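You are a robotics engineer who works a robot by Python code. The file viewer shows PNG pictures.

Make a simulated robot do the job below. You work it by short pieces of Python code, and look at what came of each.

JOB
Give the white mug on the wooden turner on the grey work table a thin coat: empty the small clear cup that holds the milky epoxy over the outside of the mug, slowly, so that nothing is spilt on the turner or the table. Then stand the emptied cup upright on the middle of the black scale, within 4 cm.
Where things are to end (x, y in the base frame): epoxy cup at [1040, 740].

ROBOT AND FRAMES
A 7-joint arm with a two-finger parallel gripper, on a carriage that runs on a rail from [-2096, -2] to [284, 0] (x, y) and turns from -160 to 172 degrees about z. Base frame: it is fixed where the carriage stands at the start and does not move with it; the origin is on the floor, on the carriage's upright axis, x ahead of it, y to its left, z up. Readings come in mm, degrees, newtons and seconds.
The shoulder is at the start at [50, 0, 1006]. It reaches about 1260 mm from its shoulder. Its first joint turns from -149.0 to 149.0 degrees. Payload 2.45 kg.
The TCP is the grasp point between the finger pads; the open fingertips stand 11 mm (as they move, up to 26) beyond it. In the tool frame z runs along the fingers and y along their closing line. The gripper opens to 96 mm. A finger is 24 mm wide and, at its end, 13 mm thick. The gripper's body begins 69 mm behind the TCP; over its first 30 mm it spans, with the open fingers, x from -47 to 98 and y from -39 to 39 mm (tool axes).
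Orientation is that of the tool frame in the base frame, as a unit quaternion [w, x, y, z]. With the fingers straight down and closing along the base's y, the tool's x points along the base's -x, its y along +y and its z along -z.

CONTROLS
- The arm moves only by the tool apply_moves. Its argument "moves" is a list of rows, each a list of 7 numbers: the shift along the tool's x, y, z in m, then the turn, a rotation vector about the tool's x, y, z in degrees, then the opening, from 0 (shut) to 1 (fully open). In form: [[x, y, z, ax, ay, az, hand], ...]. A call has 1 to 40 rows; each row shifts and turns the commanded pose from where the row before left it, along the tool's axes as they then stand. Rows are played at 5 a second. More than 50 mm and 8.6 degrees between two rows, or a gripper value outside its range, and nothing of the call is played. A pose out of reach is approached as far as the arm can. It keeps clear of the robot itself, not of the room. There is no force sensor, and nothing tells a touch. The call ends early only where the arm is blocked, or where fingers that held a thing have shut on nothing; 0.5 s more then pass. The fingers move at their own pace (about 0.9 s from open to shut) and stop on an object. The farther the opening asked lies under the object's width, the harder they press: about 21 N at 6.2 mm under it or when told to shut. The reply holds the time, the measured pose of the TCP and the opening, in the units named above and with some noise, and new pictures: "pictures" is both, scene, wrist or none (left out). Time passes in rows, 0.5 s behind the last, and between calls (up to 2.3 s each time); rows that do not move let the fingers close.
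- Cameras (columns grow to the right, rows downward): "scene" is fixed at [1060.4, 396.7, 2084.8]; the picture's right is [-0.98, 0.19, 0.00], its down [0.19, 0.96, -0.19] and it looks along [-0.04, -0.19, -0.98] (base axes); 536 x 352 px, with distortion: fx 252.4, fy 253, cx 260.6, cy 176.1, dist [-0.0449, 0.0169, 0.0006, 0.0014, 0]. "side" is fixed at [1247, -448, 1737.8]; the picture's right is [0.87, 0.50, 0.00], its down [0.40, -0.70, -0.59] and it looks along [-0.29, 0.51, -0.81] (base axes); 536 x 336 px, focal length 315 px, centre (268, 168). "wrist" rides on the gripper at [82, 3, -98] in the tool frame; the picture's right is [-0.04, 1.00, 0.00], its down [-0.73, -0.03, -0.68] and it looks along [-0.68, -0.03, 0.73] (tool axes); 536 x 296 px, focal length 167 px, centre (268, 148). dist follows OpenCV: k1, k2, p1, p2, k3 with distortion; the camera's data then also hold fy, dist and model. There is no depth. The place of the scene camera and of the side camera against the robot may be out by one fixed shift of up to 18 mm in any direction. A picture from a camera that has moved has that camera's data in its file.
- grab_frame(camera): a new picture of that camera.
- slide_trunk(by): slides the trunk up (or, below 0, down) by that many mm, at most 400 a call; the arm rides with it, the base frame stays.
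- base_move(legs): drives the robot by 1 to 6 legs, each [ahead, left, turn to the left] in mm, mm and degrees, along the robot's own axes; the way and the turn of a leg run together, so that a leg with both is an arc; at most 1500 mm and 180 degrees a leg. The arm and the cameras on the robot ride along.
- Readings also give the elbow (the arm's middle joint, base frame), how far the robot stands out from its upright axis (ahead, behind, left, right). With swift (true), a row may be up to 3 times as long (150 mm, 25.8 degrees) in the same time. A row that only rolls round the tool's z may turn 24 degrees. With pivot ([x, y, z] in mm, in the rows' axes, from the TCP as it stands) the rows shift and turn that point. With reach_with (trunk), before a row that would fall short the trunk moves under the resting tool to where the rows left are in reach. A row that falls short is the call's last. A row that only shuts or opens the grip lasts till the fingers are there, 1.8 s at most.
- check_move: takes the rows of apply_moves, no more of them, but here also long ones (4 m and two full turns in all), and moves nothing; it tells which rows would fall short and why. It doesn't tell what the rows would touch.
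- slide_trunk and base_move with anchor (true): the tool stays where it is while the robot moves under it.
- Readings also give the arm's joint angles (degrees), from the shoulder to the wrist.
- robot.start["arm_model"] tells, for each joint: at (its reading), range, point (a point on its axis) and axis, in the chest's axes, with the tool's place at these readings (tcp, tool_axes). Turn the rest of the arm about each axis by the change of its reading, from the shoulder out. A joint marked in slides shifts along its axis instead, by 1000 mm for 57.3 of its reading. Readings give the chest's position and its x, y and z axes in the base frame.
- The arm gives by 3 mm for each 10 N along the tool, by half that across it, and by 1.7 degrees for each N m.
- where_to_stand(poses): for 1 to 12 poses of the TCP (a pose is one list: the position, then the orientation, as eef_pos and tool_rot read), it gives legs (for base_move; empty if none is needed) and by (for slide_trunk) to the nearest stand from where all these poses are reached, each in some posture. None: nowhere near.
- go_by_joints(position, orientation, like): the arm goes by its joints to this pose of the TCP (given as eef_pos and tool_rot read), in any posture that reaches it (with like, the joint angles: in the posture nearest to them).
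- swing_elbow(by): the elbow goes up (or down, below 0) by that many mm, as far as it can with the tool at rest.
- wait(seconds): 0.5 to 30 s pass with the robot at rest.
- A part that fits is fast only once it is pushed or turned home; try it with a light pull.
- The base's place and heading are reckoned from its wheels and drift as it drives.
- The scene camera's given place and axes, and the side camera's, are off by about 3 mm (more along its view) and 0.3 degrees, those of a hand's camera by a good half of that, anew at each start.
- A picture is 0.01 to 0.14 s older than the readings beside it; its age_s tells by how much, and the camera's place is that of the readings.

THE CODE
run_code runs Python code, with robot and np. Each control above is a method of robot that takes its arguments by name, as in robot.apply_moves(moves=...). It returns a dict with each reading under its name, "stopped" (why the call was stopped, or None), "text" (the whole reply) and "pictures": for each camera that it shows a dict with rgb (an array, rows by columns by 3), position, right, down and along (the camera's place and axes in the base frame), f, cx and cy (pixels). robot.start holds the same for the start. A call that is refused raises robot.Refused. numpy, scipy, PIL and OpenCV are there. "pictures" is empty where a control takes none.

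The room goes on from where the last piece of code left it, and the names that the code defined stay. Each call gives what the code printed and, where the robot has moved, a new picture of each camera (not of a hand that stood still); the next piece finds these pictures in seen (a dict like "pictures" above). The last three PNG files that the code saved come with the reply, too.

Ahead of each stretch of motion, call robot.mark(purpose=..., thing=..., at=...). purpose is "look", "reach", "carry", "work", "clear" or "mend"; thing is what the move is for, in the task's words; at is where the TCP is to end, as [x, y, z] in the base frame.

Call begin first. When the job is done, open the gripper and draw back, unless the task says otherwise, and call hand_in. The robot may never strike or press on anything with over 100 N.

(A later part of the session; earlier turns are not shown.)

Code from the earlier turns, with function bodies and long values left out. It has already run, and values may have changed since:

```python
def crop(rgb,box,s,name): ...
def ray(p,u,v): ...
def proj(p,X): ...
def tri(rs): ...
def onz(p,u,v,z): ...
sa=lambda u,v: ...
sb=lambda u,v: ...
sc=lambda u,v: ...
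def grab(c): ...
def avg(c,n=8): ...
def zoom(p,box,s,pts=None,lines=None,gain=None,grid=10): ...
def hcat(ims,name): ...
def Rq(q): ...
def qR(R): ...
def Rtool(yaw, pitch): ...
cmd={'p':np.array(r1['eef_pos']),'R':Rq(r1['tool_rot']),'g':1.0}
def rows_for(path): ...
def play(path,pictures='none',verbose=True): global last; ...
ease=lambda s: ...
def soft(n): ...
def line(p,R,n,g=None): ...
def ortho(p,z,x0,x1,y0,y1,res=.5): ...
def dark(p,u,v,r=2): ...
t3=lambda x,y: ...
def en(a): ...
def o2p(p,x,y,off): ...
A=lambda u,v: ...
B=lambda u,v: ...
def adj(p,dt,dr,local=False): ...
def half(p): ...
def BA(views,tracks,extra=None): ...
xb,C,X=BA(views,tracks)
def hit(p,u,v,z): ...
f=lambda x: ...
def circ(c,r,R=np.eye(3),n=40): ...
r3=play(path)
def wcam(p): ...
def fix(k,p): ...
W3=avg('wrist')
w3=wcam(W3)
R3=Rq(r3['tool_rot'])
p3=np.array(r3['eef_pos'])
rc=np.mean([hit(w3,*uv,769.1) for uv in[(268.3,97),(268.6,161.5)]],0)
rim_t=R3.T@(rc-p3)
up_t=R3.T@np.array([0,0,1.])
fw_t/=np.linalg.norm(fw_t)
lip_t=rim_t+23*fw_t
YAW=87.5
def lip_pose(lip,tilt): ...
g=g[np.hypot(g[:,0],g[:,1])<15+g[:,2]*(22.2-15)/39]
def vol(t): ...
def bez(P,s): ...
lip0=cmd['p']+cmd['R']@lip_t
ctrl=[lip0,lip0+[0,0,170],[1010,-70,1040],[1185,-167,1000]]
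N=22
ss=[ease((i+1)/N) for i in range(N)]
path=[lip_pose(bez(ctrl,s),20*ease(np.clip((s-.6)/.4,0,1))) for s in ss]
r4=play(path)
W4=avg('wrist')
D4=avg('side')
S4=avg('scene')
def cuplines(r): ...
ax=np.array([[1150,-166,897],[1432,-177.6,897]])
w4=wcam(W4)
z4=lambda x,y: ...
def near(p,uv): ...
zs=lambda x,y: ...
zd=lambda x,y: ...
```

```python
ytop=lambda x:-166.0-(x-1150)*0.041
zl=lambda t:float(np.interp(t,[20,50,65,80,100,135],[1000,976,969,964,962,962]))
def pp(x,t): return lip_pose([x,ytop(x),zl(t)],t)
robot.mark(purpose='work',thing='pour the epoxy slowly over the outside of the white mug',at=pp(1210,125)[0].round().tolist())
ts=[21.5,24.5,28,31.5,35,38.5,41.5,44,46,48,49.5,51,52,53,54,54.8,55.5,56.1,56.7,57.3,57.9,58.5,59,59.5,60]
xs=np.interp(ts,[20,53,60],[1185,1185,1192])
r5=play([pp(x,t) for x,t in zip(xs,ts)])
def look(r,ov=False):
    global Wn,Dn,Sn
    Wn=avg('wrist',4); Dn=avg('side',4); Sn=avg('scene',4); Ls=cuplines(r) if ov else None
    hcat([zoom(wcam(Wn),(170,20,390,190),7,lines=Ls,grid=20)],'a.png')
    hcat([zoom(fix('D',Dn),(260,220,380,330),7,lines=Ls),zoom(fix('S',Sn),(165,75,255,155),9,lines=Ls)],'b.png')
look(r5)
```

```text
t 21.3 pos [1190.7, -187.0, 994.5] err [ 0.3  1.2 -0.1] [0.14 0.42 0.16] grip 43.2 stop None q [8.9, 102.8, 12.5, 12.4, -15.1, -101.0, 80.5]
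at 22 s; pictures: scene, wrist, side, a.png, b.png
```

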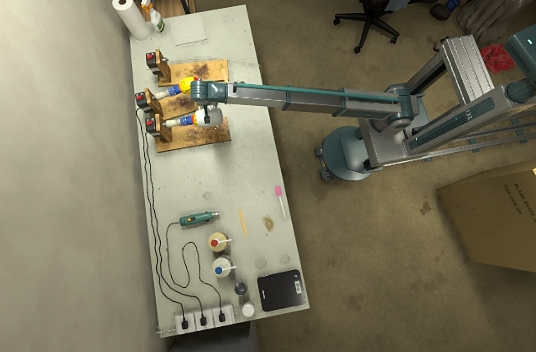

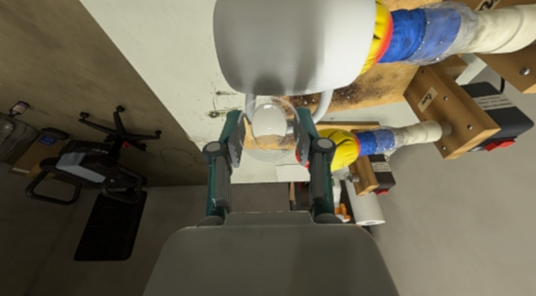

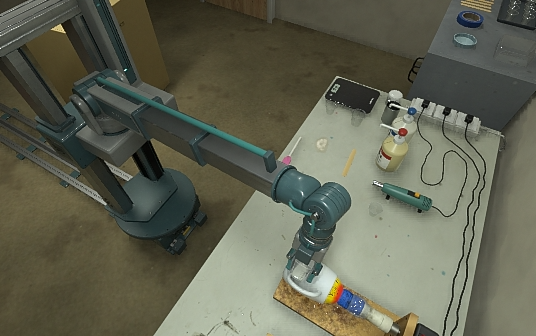

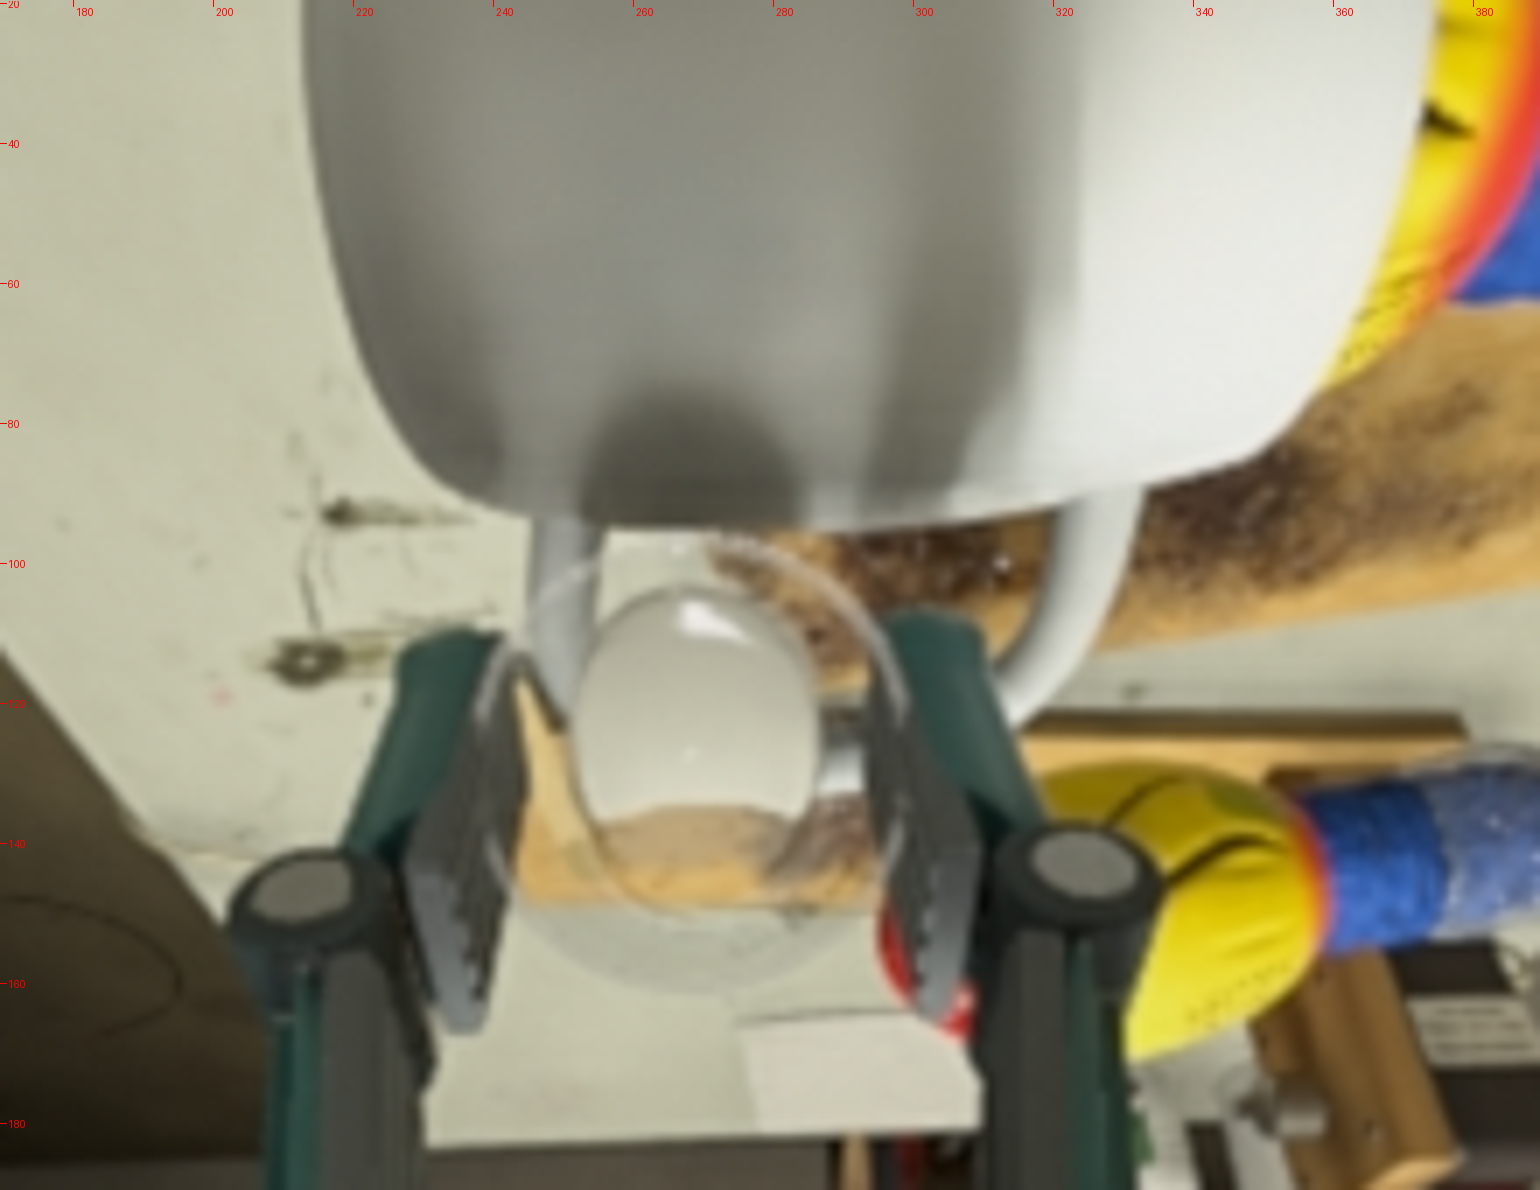

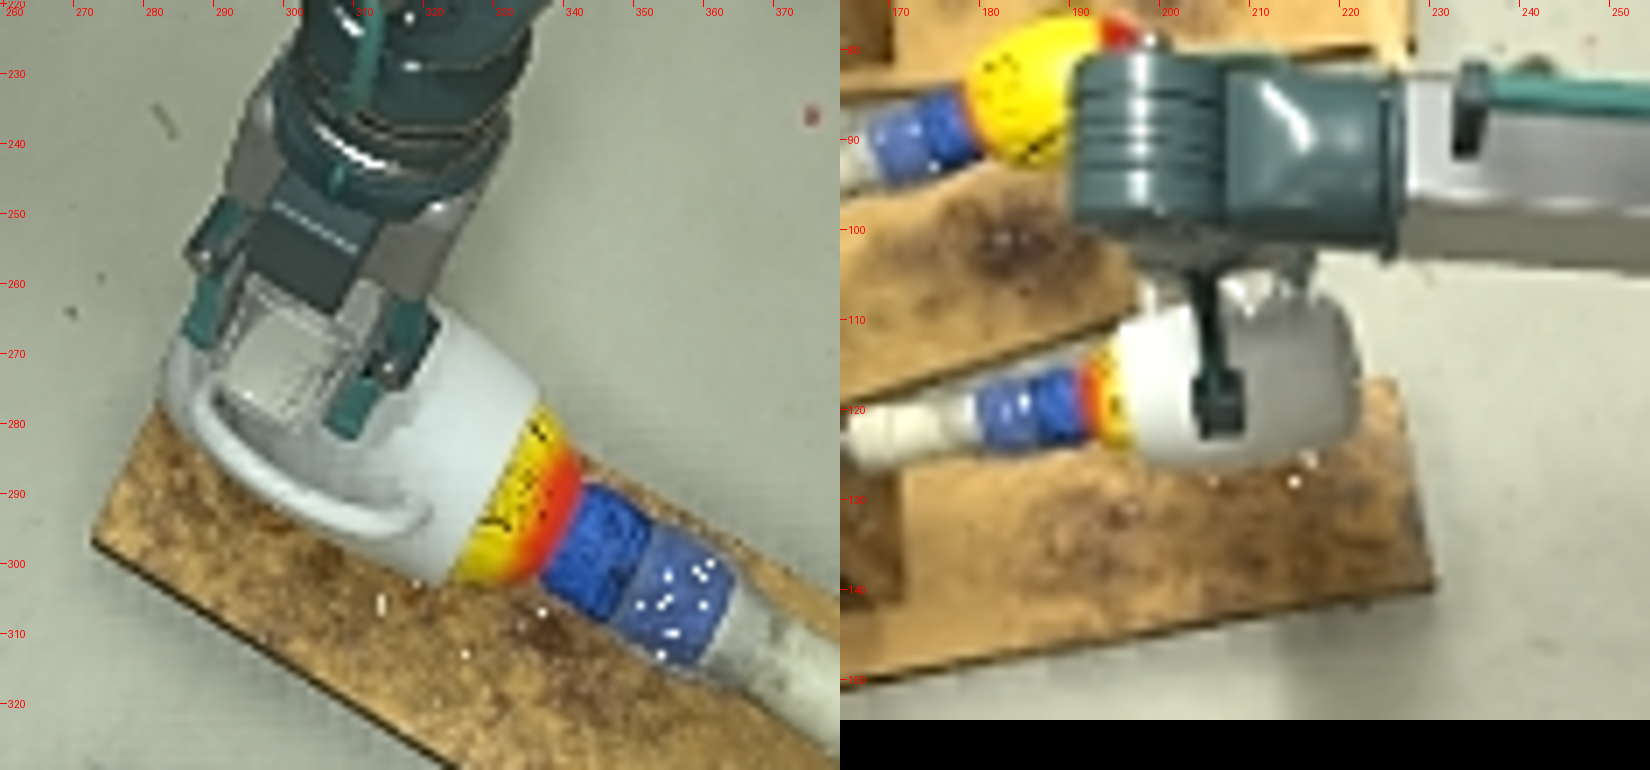

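```python
n=30
r6=play([pp(x,t) for x,t in zip(np.linspace(1192,1201,n+1)[1:],np.linspace(60,71,n+1)[1:])])
look(r6)
```

```text
t 29.6 pos [1198.8, -181.1, 993.5] err [-0.8  2.6 -0.3] [-0.09  0.03  0.08] grip 43.2 stop None q [5.8, 101.7, 12.5, 12.5, -26.5, -99.1, 81.9]
at 30 s; pictures: scene, wrist, side, a.png, b.png
```

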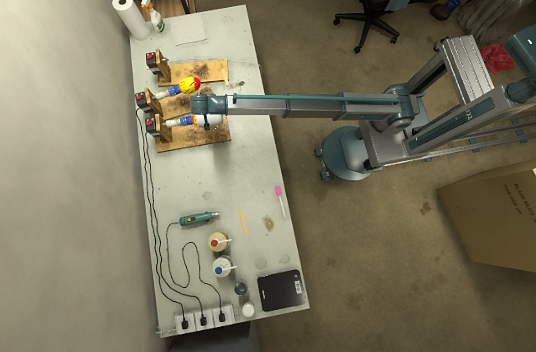

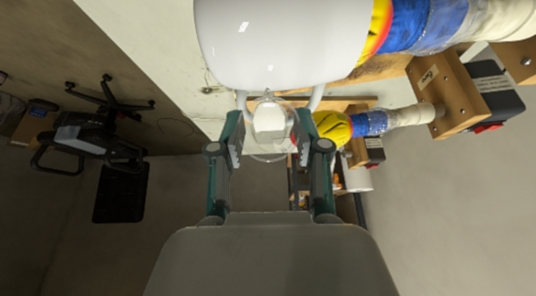

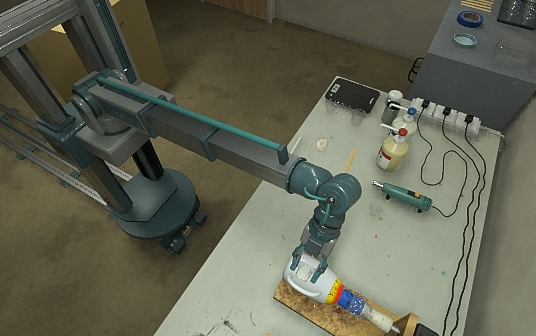

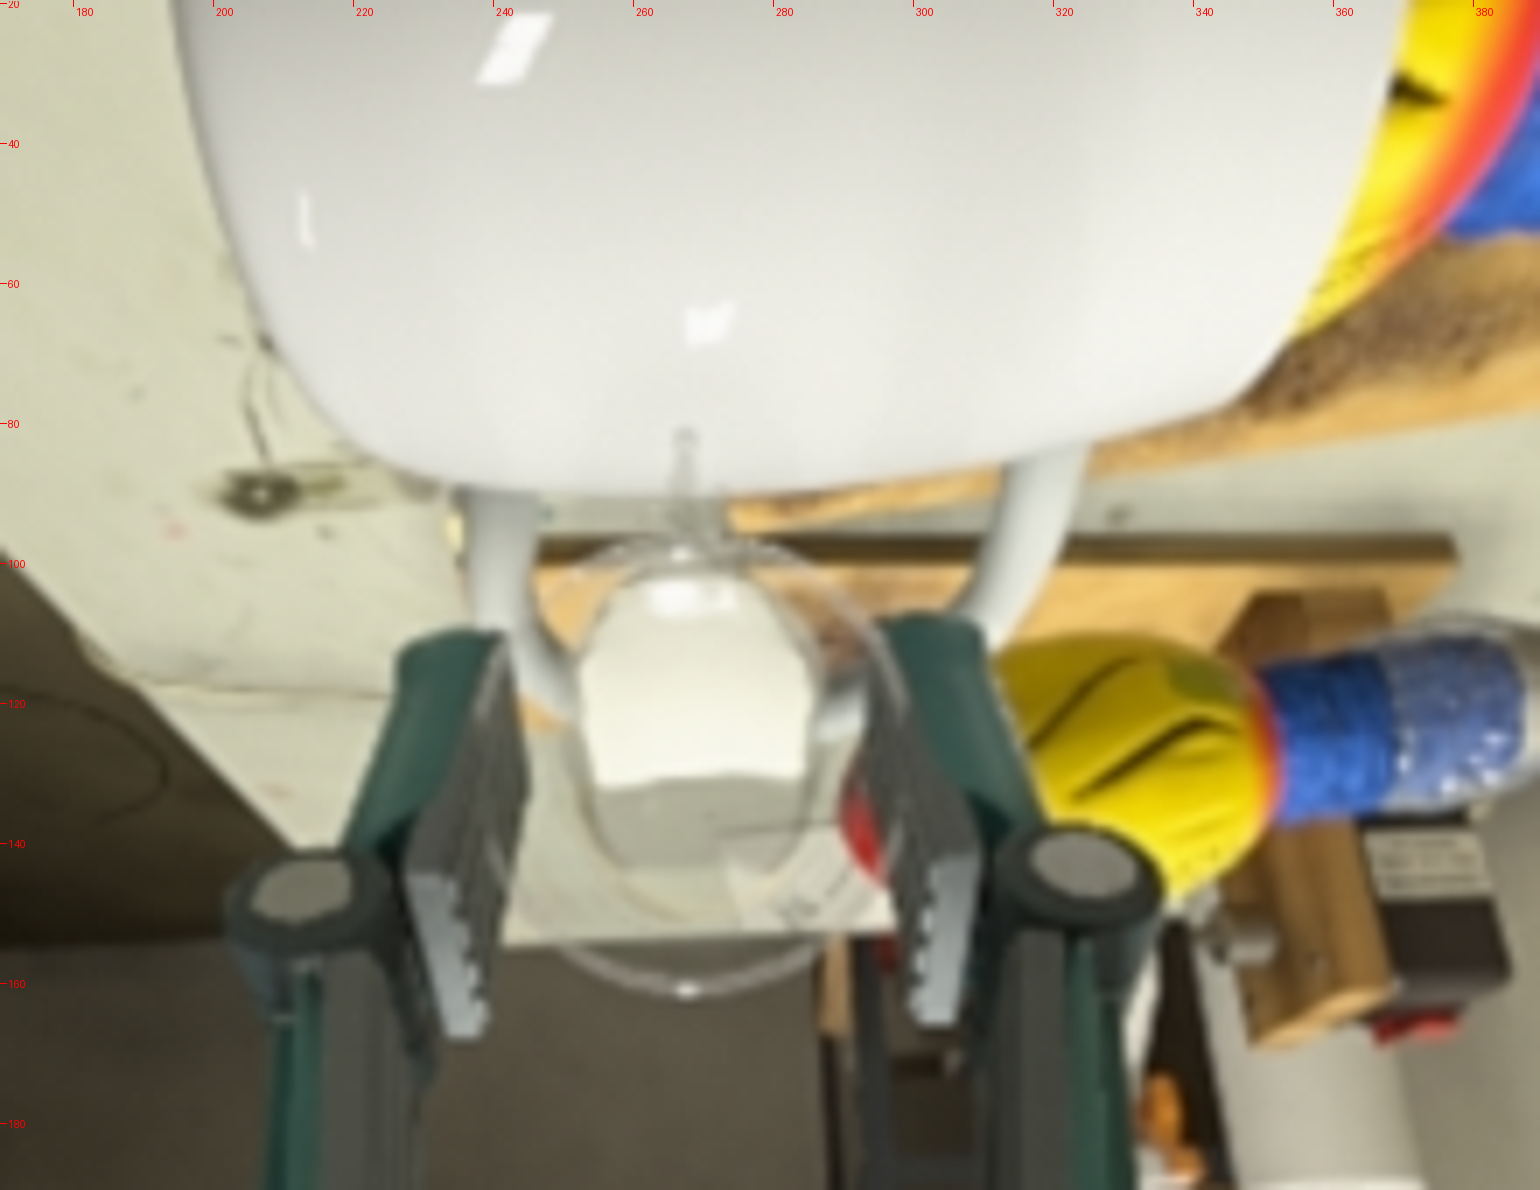

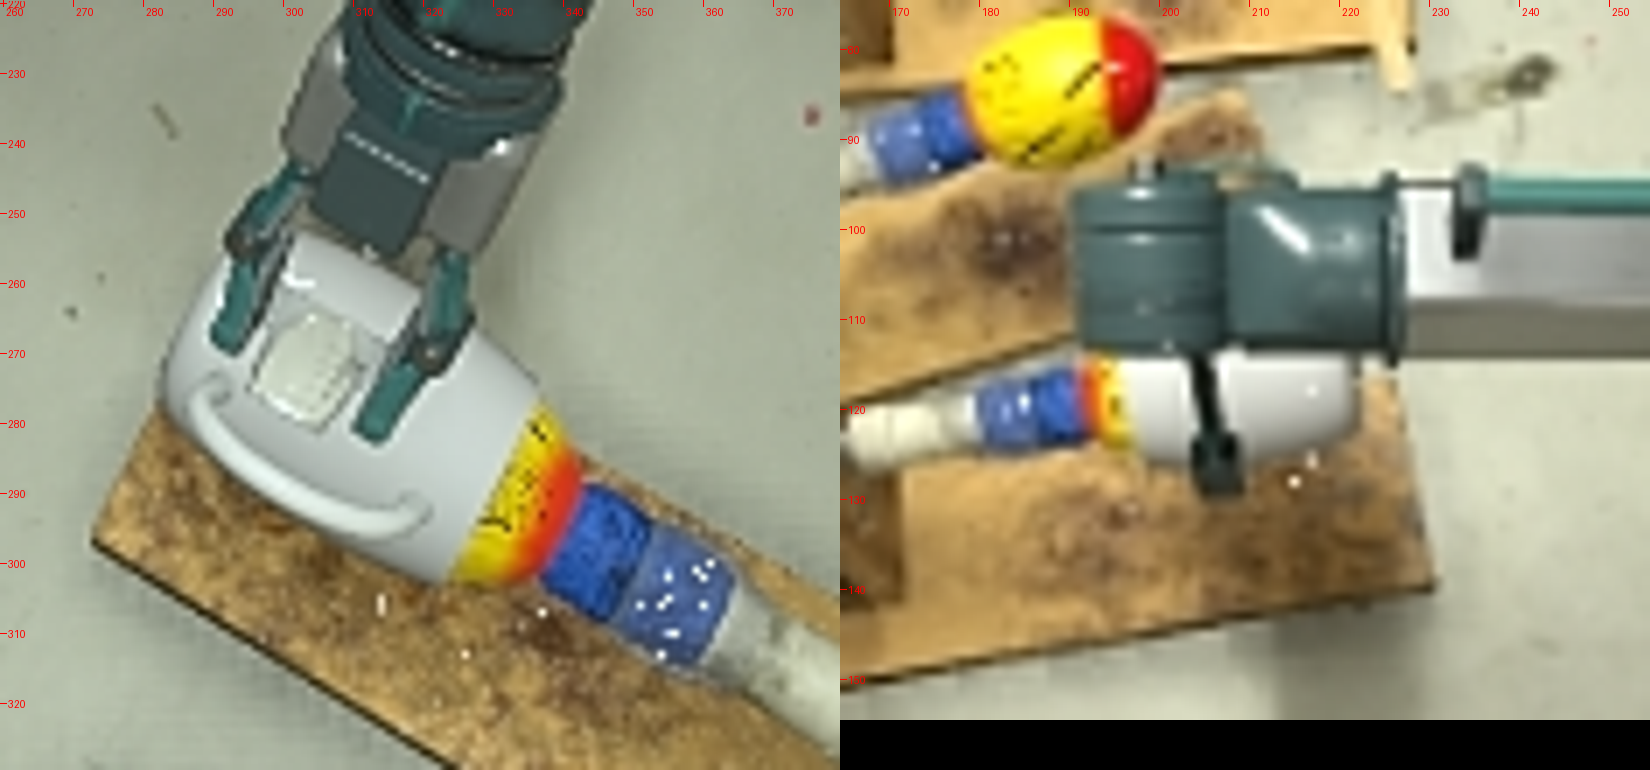

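```python
n=40
ytop=lambda x:-167.0-(x-1150)*0.041
r7=play([pp(x,t) for x,t in zip(np.linspace(1201,1232,n+1)[1:],np.linspace(71,82,n+1)[1:])])
look(r7)
```

```text
t 39.6 pos [1231.1, -182.4, 992.8] err [ 0.3 -1.8 -0.3] [-0.12  0.15 -0.11] grip 43.2 stop None q [3.3, 99.9, 13.3, 13.2, -37.6, -97.6, 83.4]
at 40 s; pictures: scene, wrist, side, a.png, b.png
```

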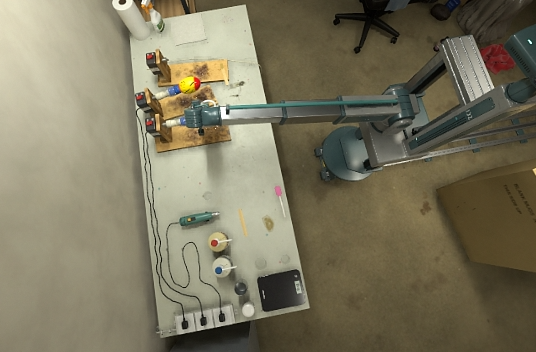

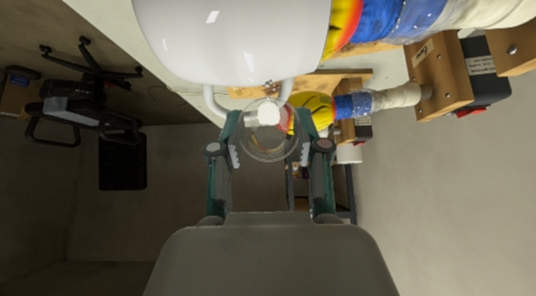

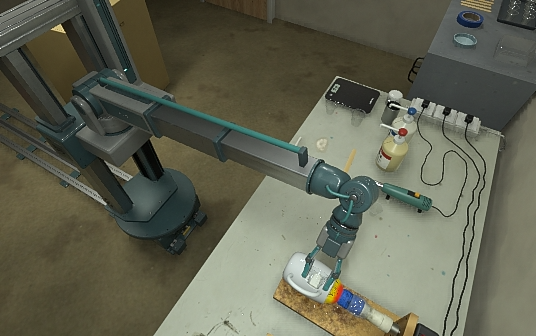

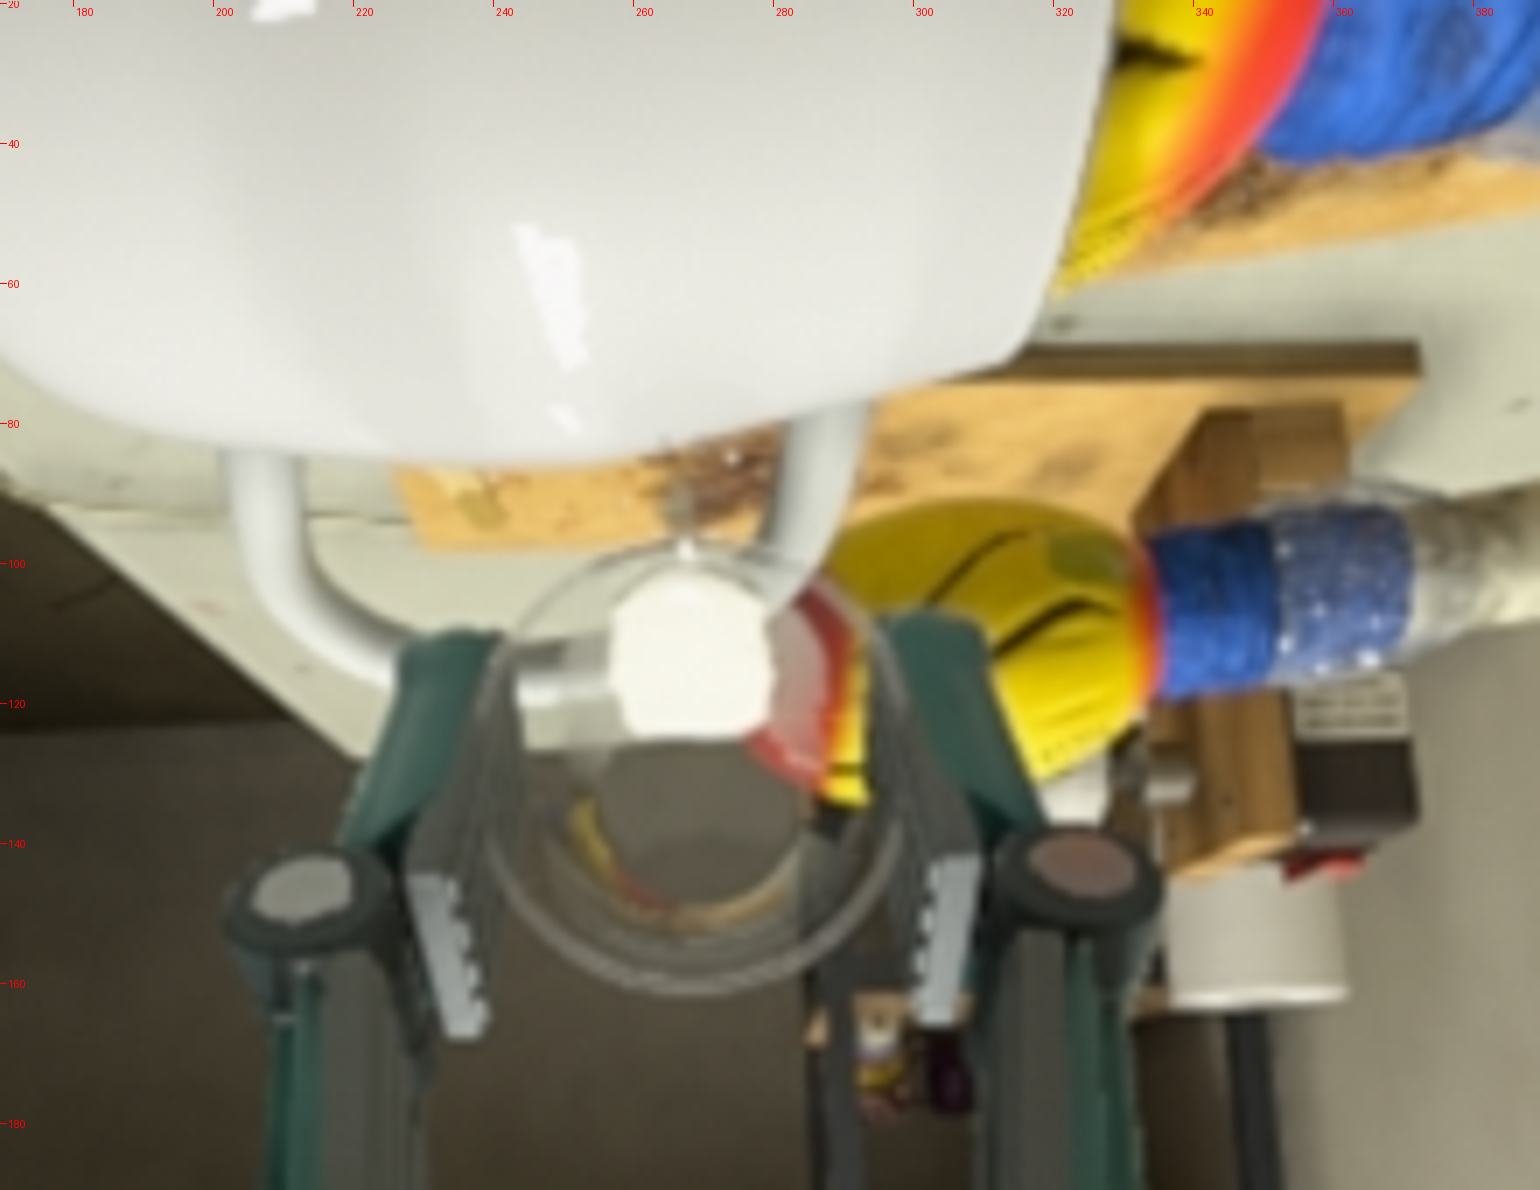

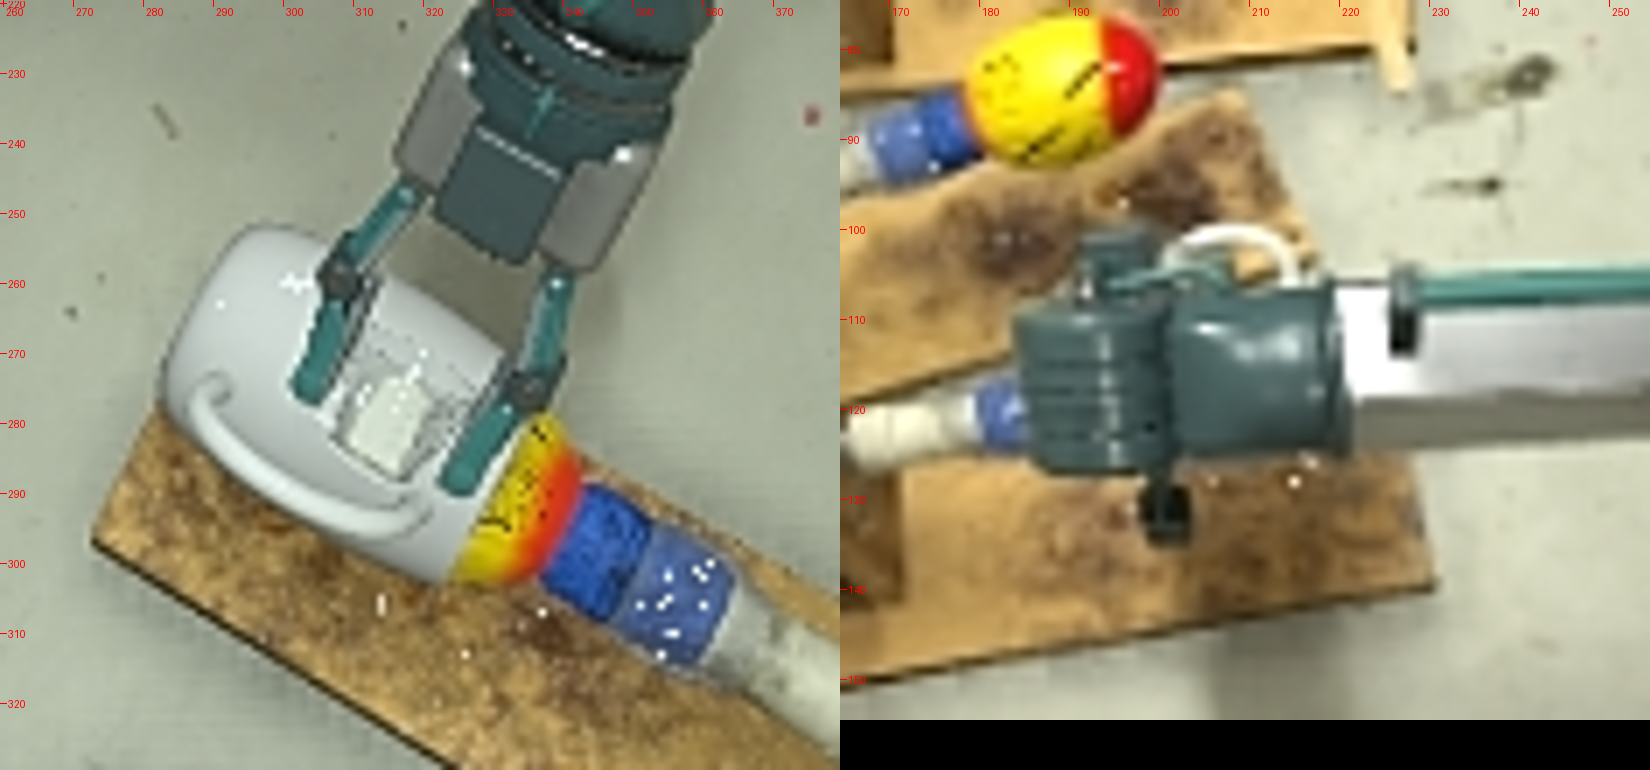

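```python
n=40; u=np.linspace(0,1,n+1)[1:]
ytop=lambda x:-166.3-(x-1150)*0.041
xs=[bez([[1232],[1250],[1245],[1215]],s)[0] for s in u]
ts=82+12*u+7*u*u
r8=play([pp(x,t) for x,t in zip(xs,ts)])
look(r8)
```

```text
t 48.4 pos [1215.2, -169.4, 992.0] err [ 0.9 -0.3 -1. ] [-0.21  0.12 -0.04] grip 43.2 stop None q [-0.5, 96.8, 12.6, 12.5, -56.7, -96.5, 86.0]
at 49 s; pictures: scene, wrist, side, a.png, b.png
```

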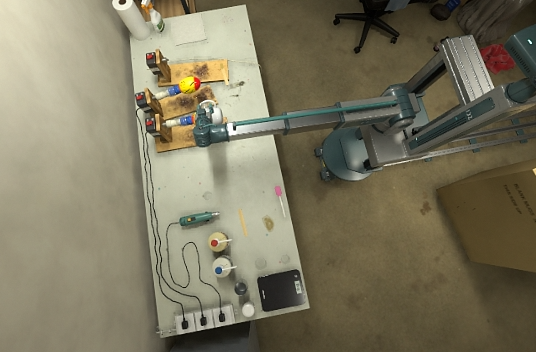

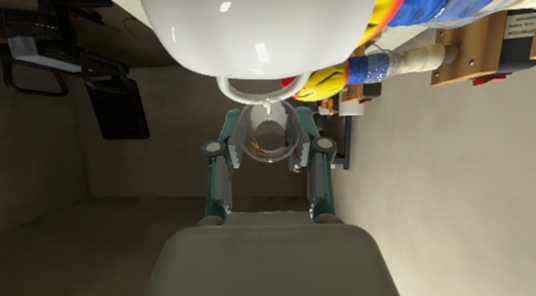

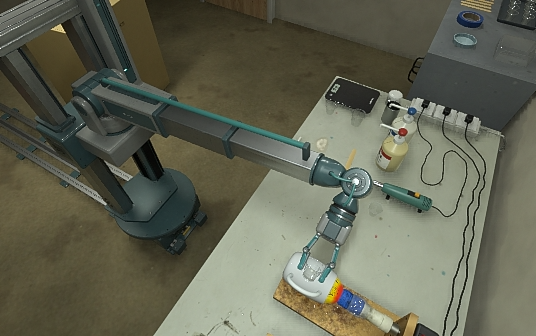

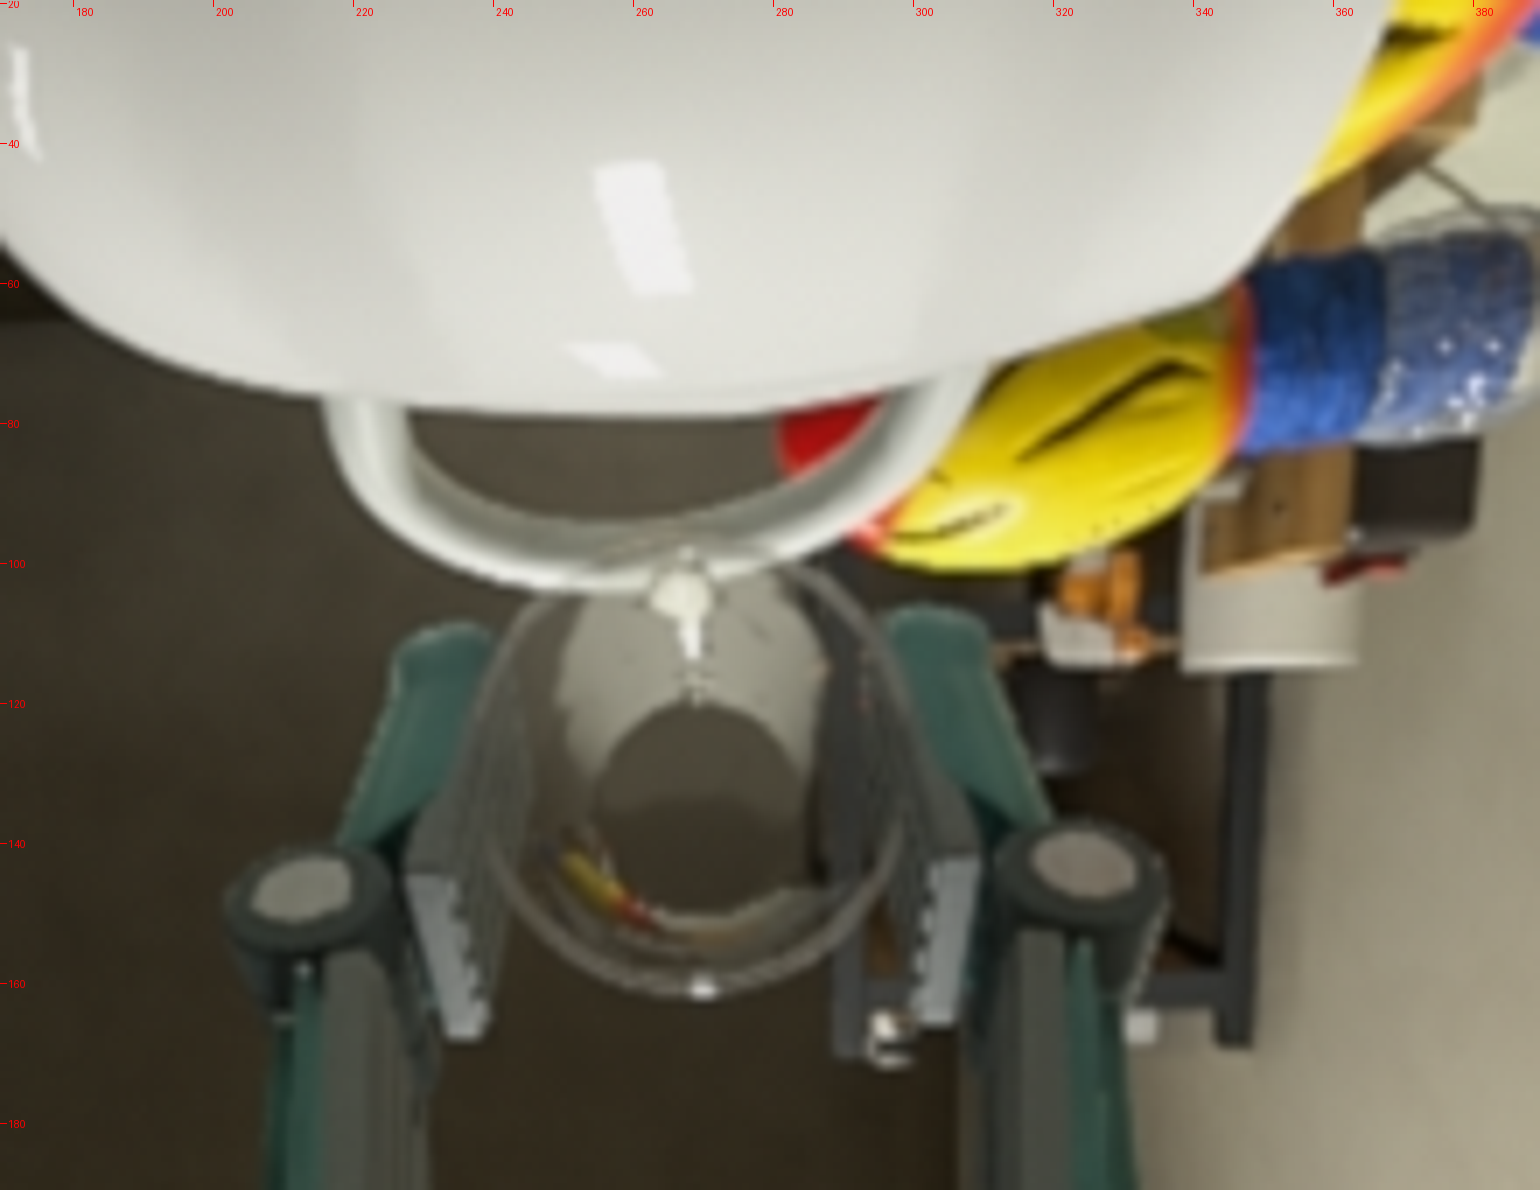

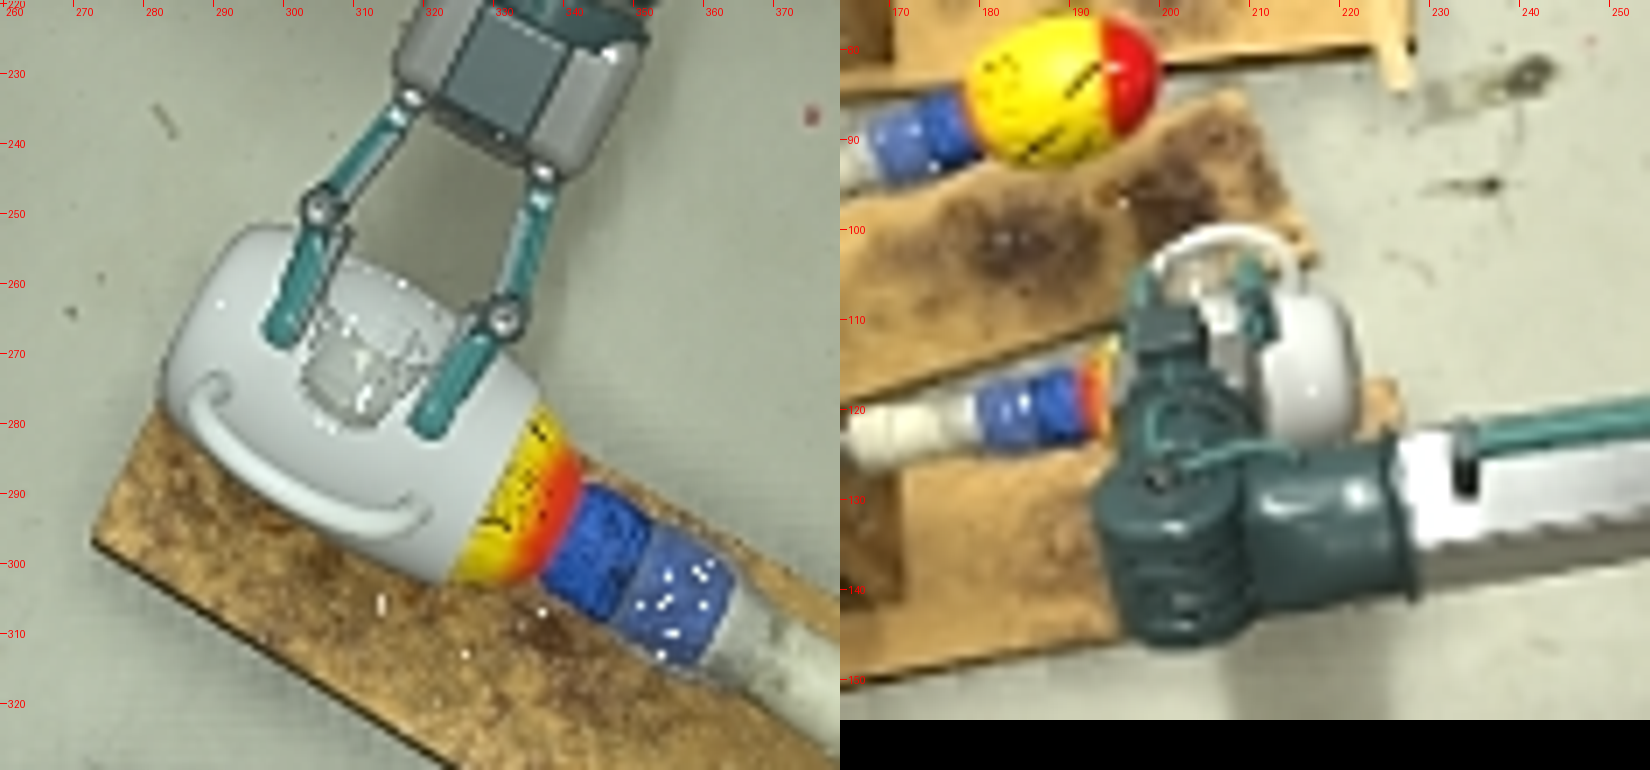

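```python
n=36; u=np.linspace(0,1,n+1)[1:]
xs=1215-27*(1-(1-u)**2); ts=101+21*ease(np.clip(u/.55,0,1))
r9=play([pp(x,t) for x,t in zip(xs,ts)])
look(r9)
```

```text
t 57.2 pos [1188.8, -157.7, 991.0] err [ 1.  -0.8 -0. ] [-0.08  0.12 -0.08] grip 43.2 stop None q [-3.4, 92.1, 11.8, 11.7, -77.2, -96.4, 89.2]
at 57 s; pictures: scene, wrist, side, a.png, b.png
```

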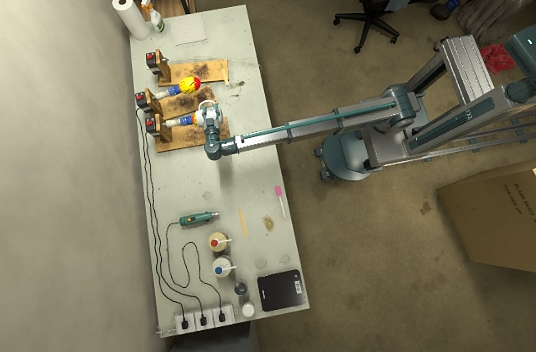

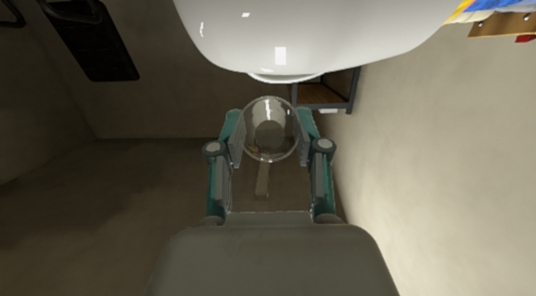

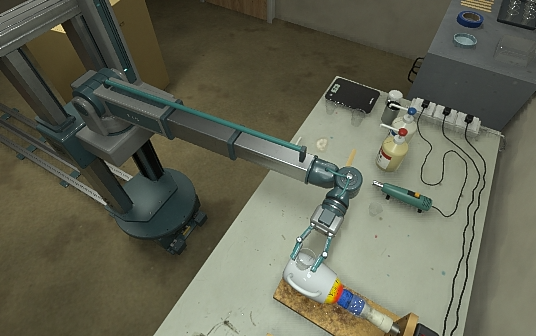

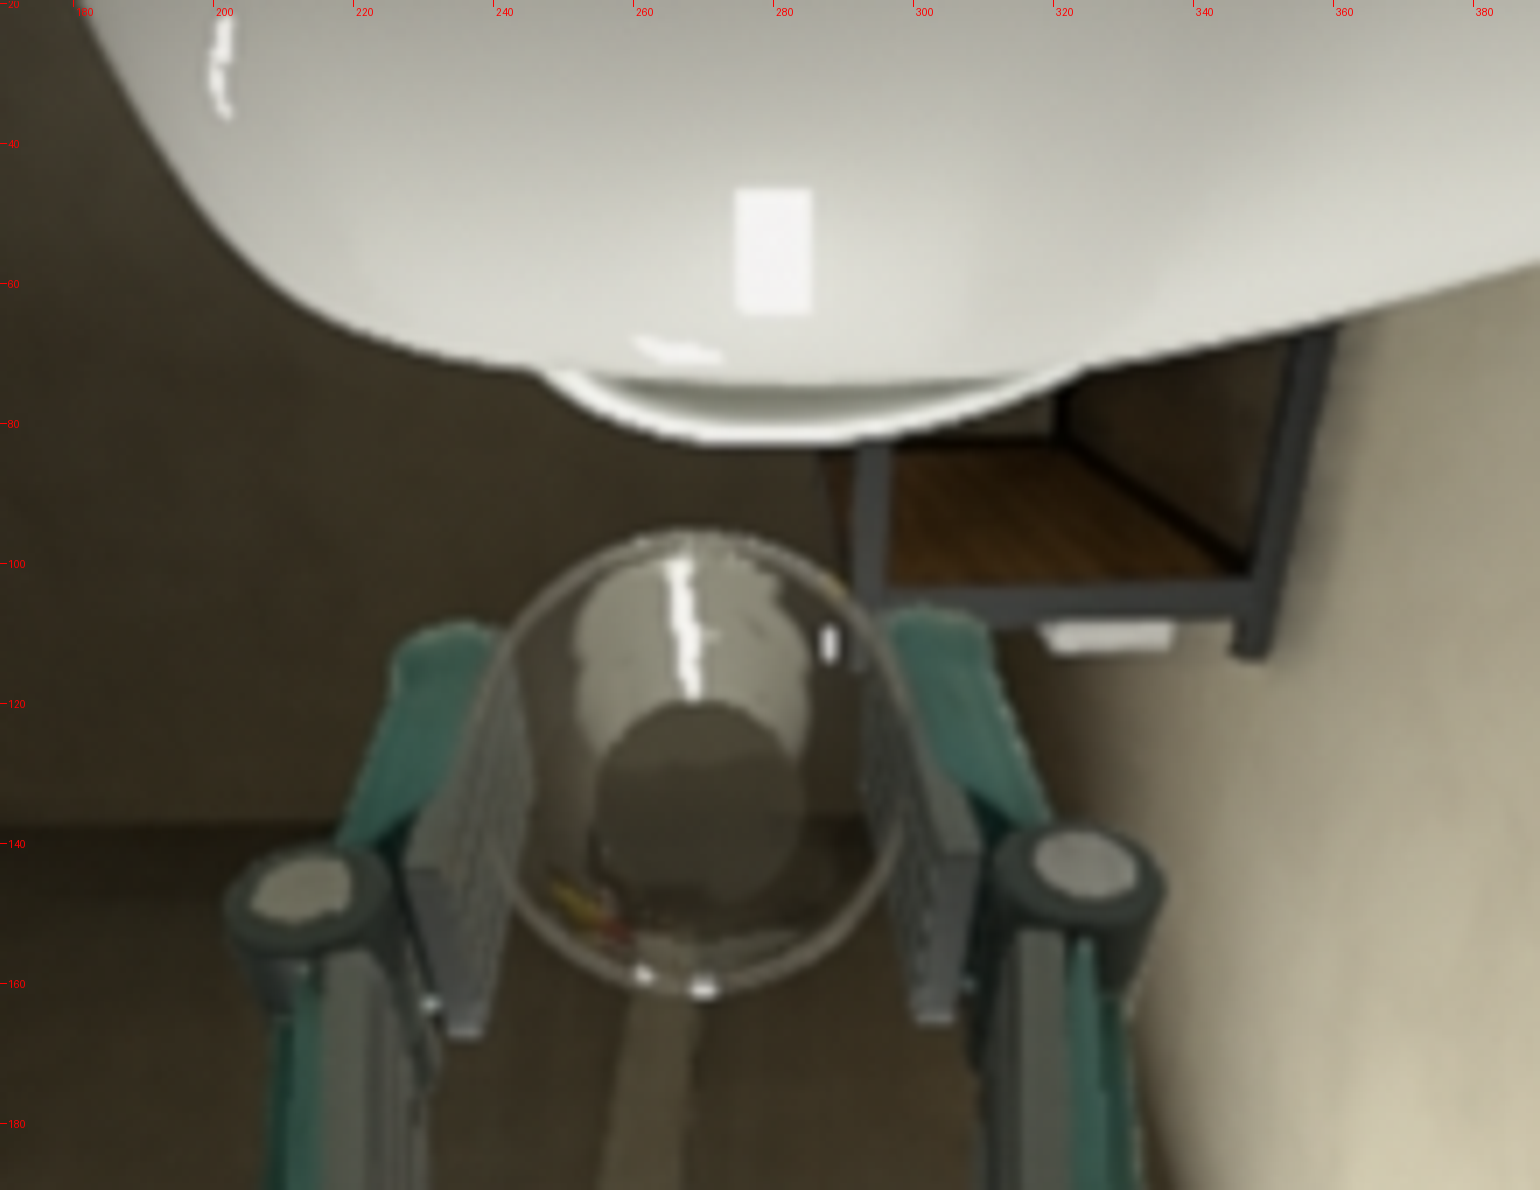

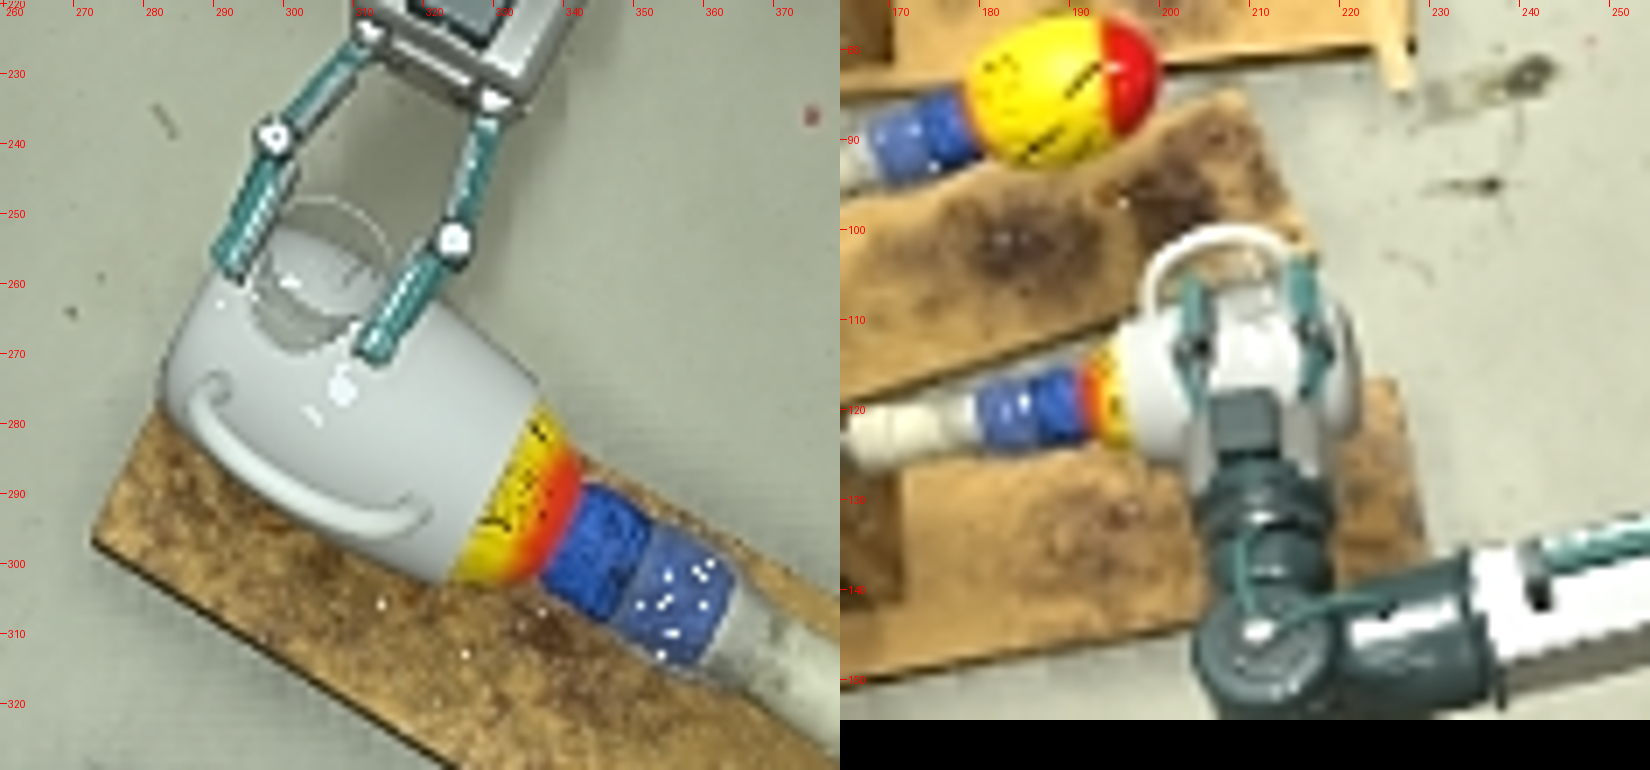

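```python
Rp=Rtool(YAW,45)
hover=np.array([1038,740,0.])-Rp@rim_t; hover[2]=816
lipE=hover+Rp@lip_t
lipS=cmd['p']+cmd['R']@lip_t
N=40; i=np.arange(1,N+1)
tilt=122*(1-np.concatenate([soft(19),np.ones(N-19)]))
lipM=lipS+[0,0,30]
path=[]
for k,t in zip(i,tilt):
    s=ease(np.clip((k-8)/(N-8),0,1))
    lip=bez([lipM,[1080,100,1040],[1038,770,960],lipE],s)+np.array([0,0,-30*(1-ease(min(k/11,1)))])
    path.append(lip_pose(lip,t))
rows=np.array(rows_for(path)); print(np.linalg.norm(rows[:,:3],axis=1).max(),np.linalg.norm(rows[:,3:6],axis=1).max())
print(np.c_[np.array([p[0] for p in path]),tilt].round())
print(robot.check_move(moves=rows.tolist())['text'])
```

```text
0.05860123679158408 7.439024390243939
[[1188. -158.  992.  120.]
 [1188. -160.  995.  116.]
 [1187. -164.  998.  109.]
 [1187. -168. 1002.  102.]
 [1187. -172. 1006.   94.]
 [1187. -175. 1009.   87.]
 [1187. -179. 1012.   80.]
 [1187. -183. 1014.   72.]
 [1186. -184. 1015.   65.]
 [1183. -180. 1015.   57.]
 [1178. -172. 1015.   50.]
 [1173. -158. 1014.   42.]
 [1166. -139. 1012.   35.]
 [1158. -114. 1011.   28.]
 [1149.  -84. 1009.   20.]
 [1140.  -48. 1006.   13.]
 [1131.   -7. 1003.    6.]
 [1121.   39. 1000.    2.]
 [1112.   89.  998.    0.]
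 [1103.  143.  995.    0.]
 [1094.  198.  991.    0.]
 [1085.  256.  986.    0.]
 [1078.  313.  979.    0.]
 [1071.  370.  971.    0.]
 [1064.  425.  961.    0.]
 [1059.  478.  951.    0.]
 [1054.  526.  939.    0.]
 [1050.  570.  927.    0.]
 [1046.  609.  915.    0.]
 [1043.  642.  902.    0.]
 [1041.  669.  889.    0.]
 [1040.  690.  876.    0.]
 [1039.  707.  864.    0.]
 [1038.  718.  853.    0.]
 [1037.  726.  842.    0.]
 [1037.  730.  833.    0.]
 [1037.  732.  826.    0.]
 [1037.  733.  821.    0.]
 [1037.  733.  817.    0.]
 [1037.  733.  816.    0.]]
every row is in reach
at 57 s; pictures: scene, wrist, side
```

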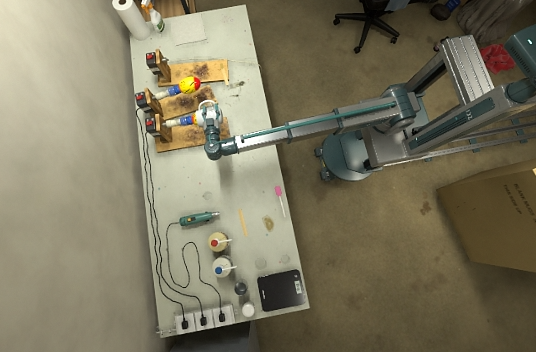

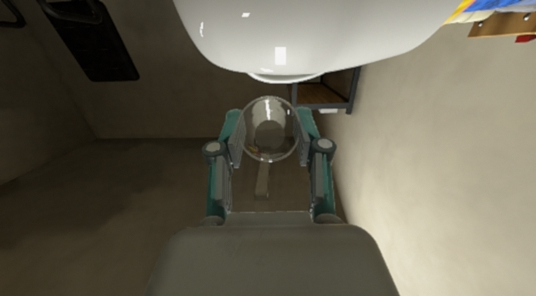

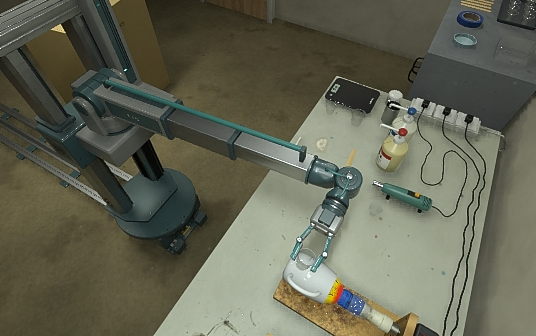

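```python
cs=np.array([bez([lipM,[1080,100,1040],[1038,770,960],lipE],s) for s in np.linspace(0,1,400)])
al=np.r_[0,np.cumsum(np.linalg.norm(np.diff(cs,axis=0),axis=1))]
m=N-8; v=np.minimum(1,np.minimum((np.arange(m)+.5)/8,(m-np.arange(m)-.5)/9)); sl=np.r_[np.zeros(8),np.cumsum(v)/v.sum()]*al[-1]
path=[lip_pose(np.array([np.interp(a,al,cs[:,j]) for j in range(3)])+[0,0,-30*(1-ease(min(k/11,1)))],t) for k,t,a in zip(i,tilt,sl)]
rows=np.array(rows_for(path)); mx=np.linalg.norm(rows[:,:3],axis=1).max(); print(mx); assert mx<.049
robot.mark(purpose='carry',thing='emptied epoxy cup, to the middle of the black scale',at=[1037,733,780])
r10=play(path)
W10=avg('wrist'); D10=avg('side'); S10=avg('scene')
hcat([zoom(wcam(W10),(0,0,536,296),3,grid=20)],'a.png')
hcat([zoom(fix('D',D10),(260,220,380,330),7),zoom(fix('S',S10),(150,75,255,165),8)],'b.png')
```

```text
0.04283337913473037
t 65.6 pos [1038.3, 730.9, 810.8] err [ 1.3 -1.7 -5.2] [-0.18  0.08 -0.01] grip 43.2 stop None q [-39.4, 87.4, 12.9, 12.8, 37.3, -59.6, 121.0]
at 66 s; pictures: scene, wrist, side, a.png, b.png
```

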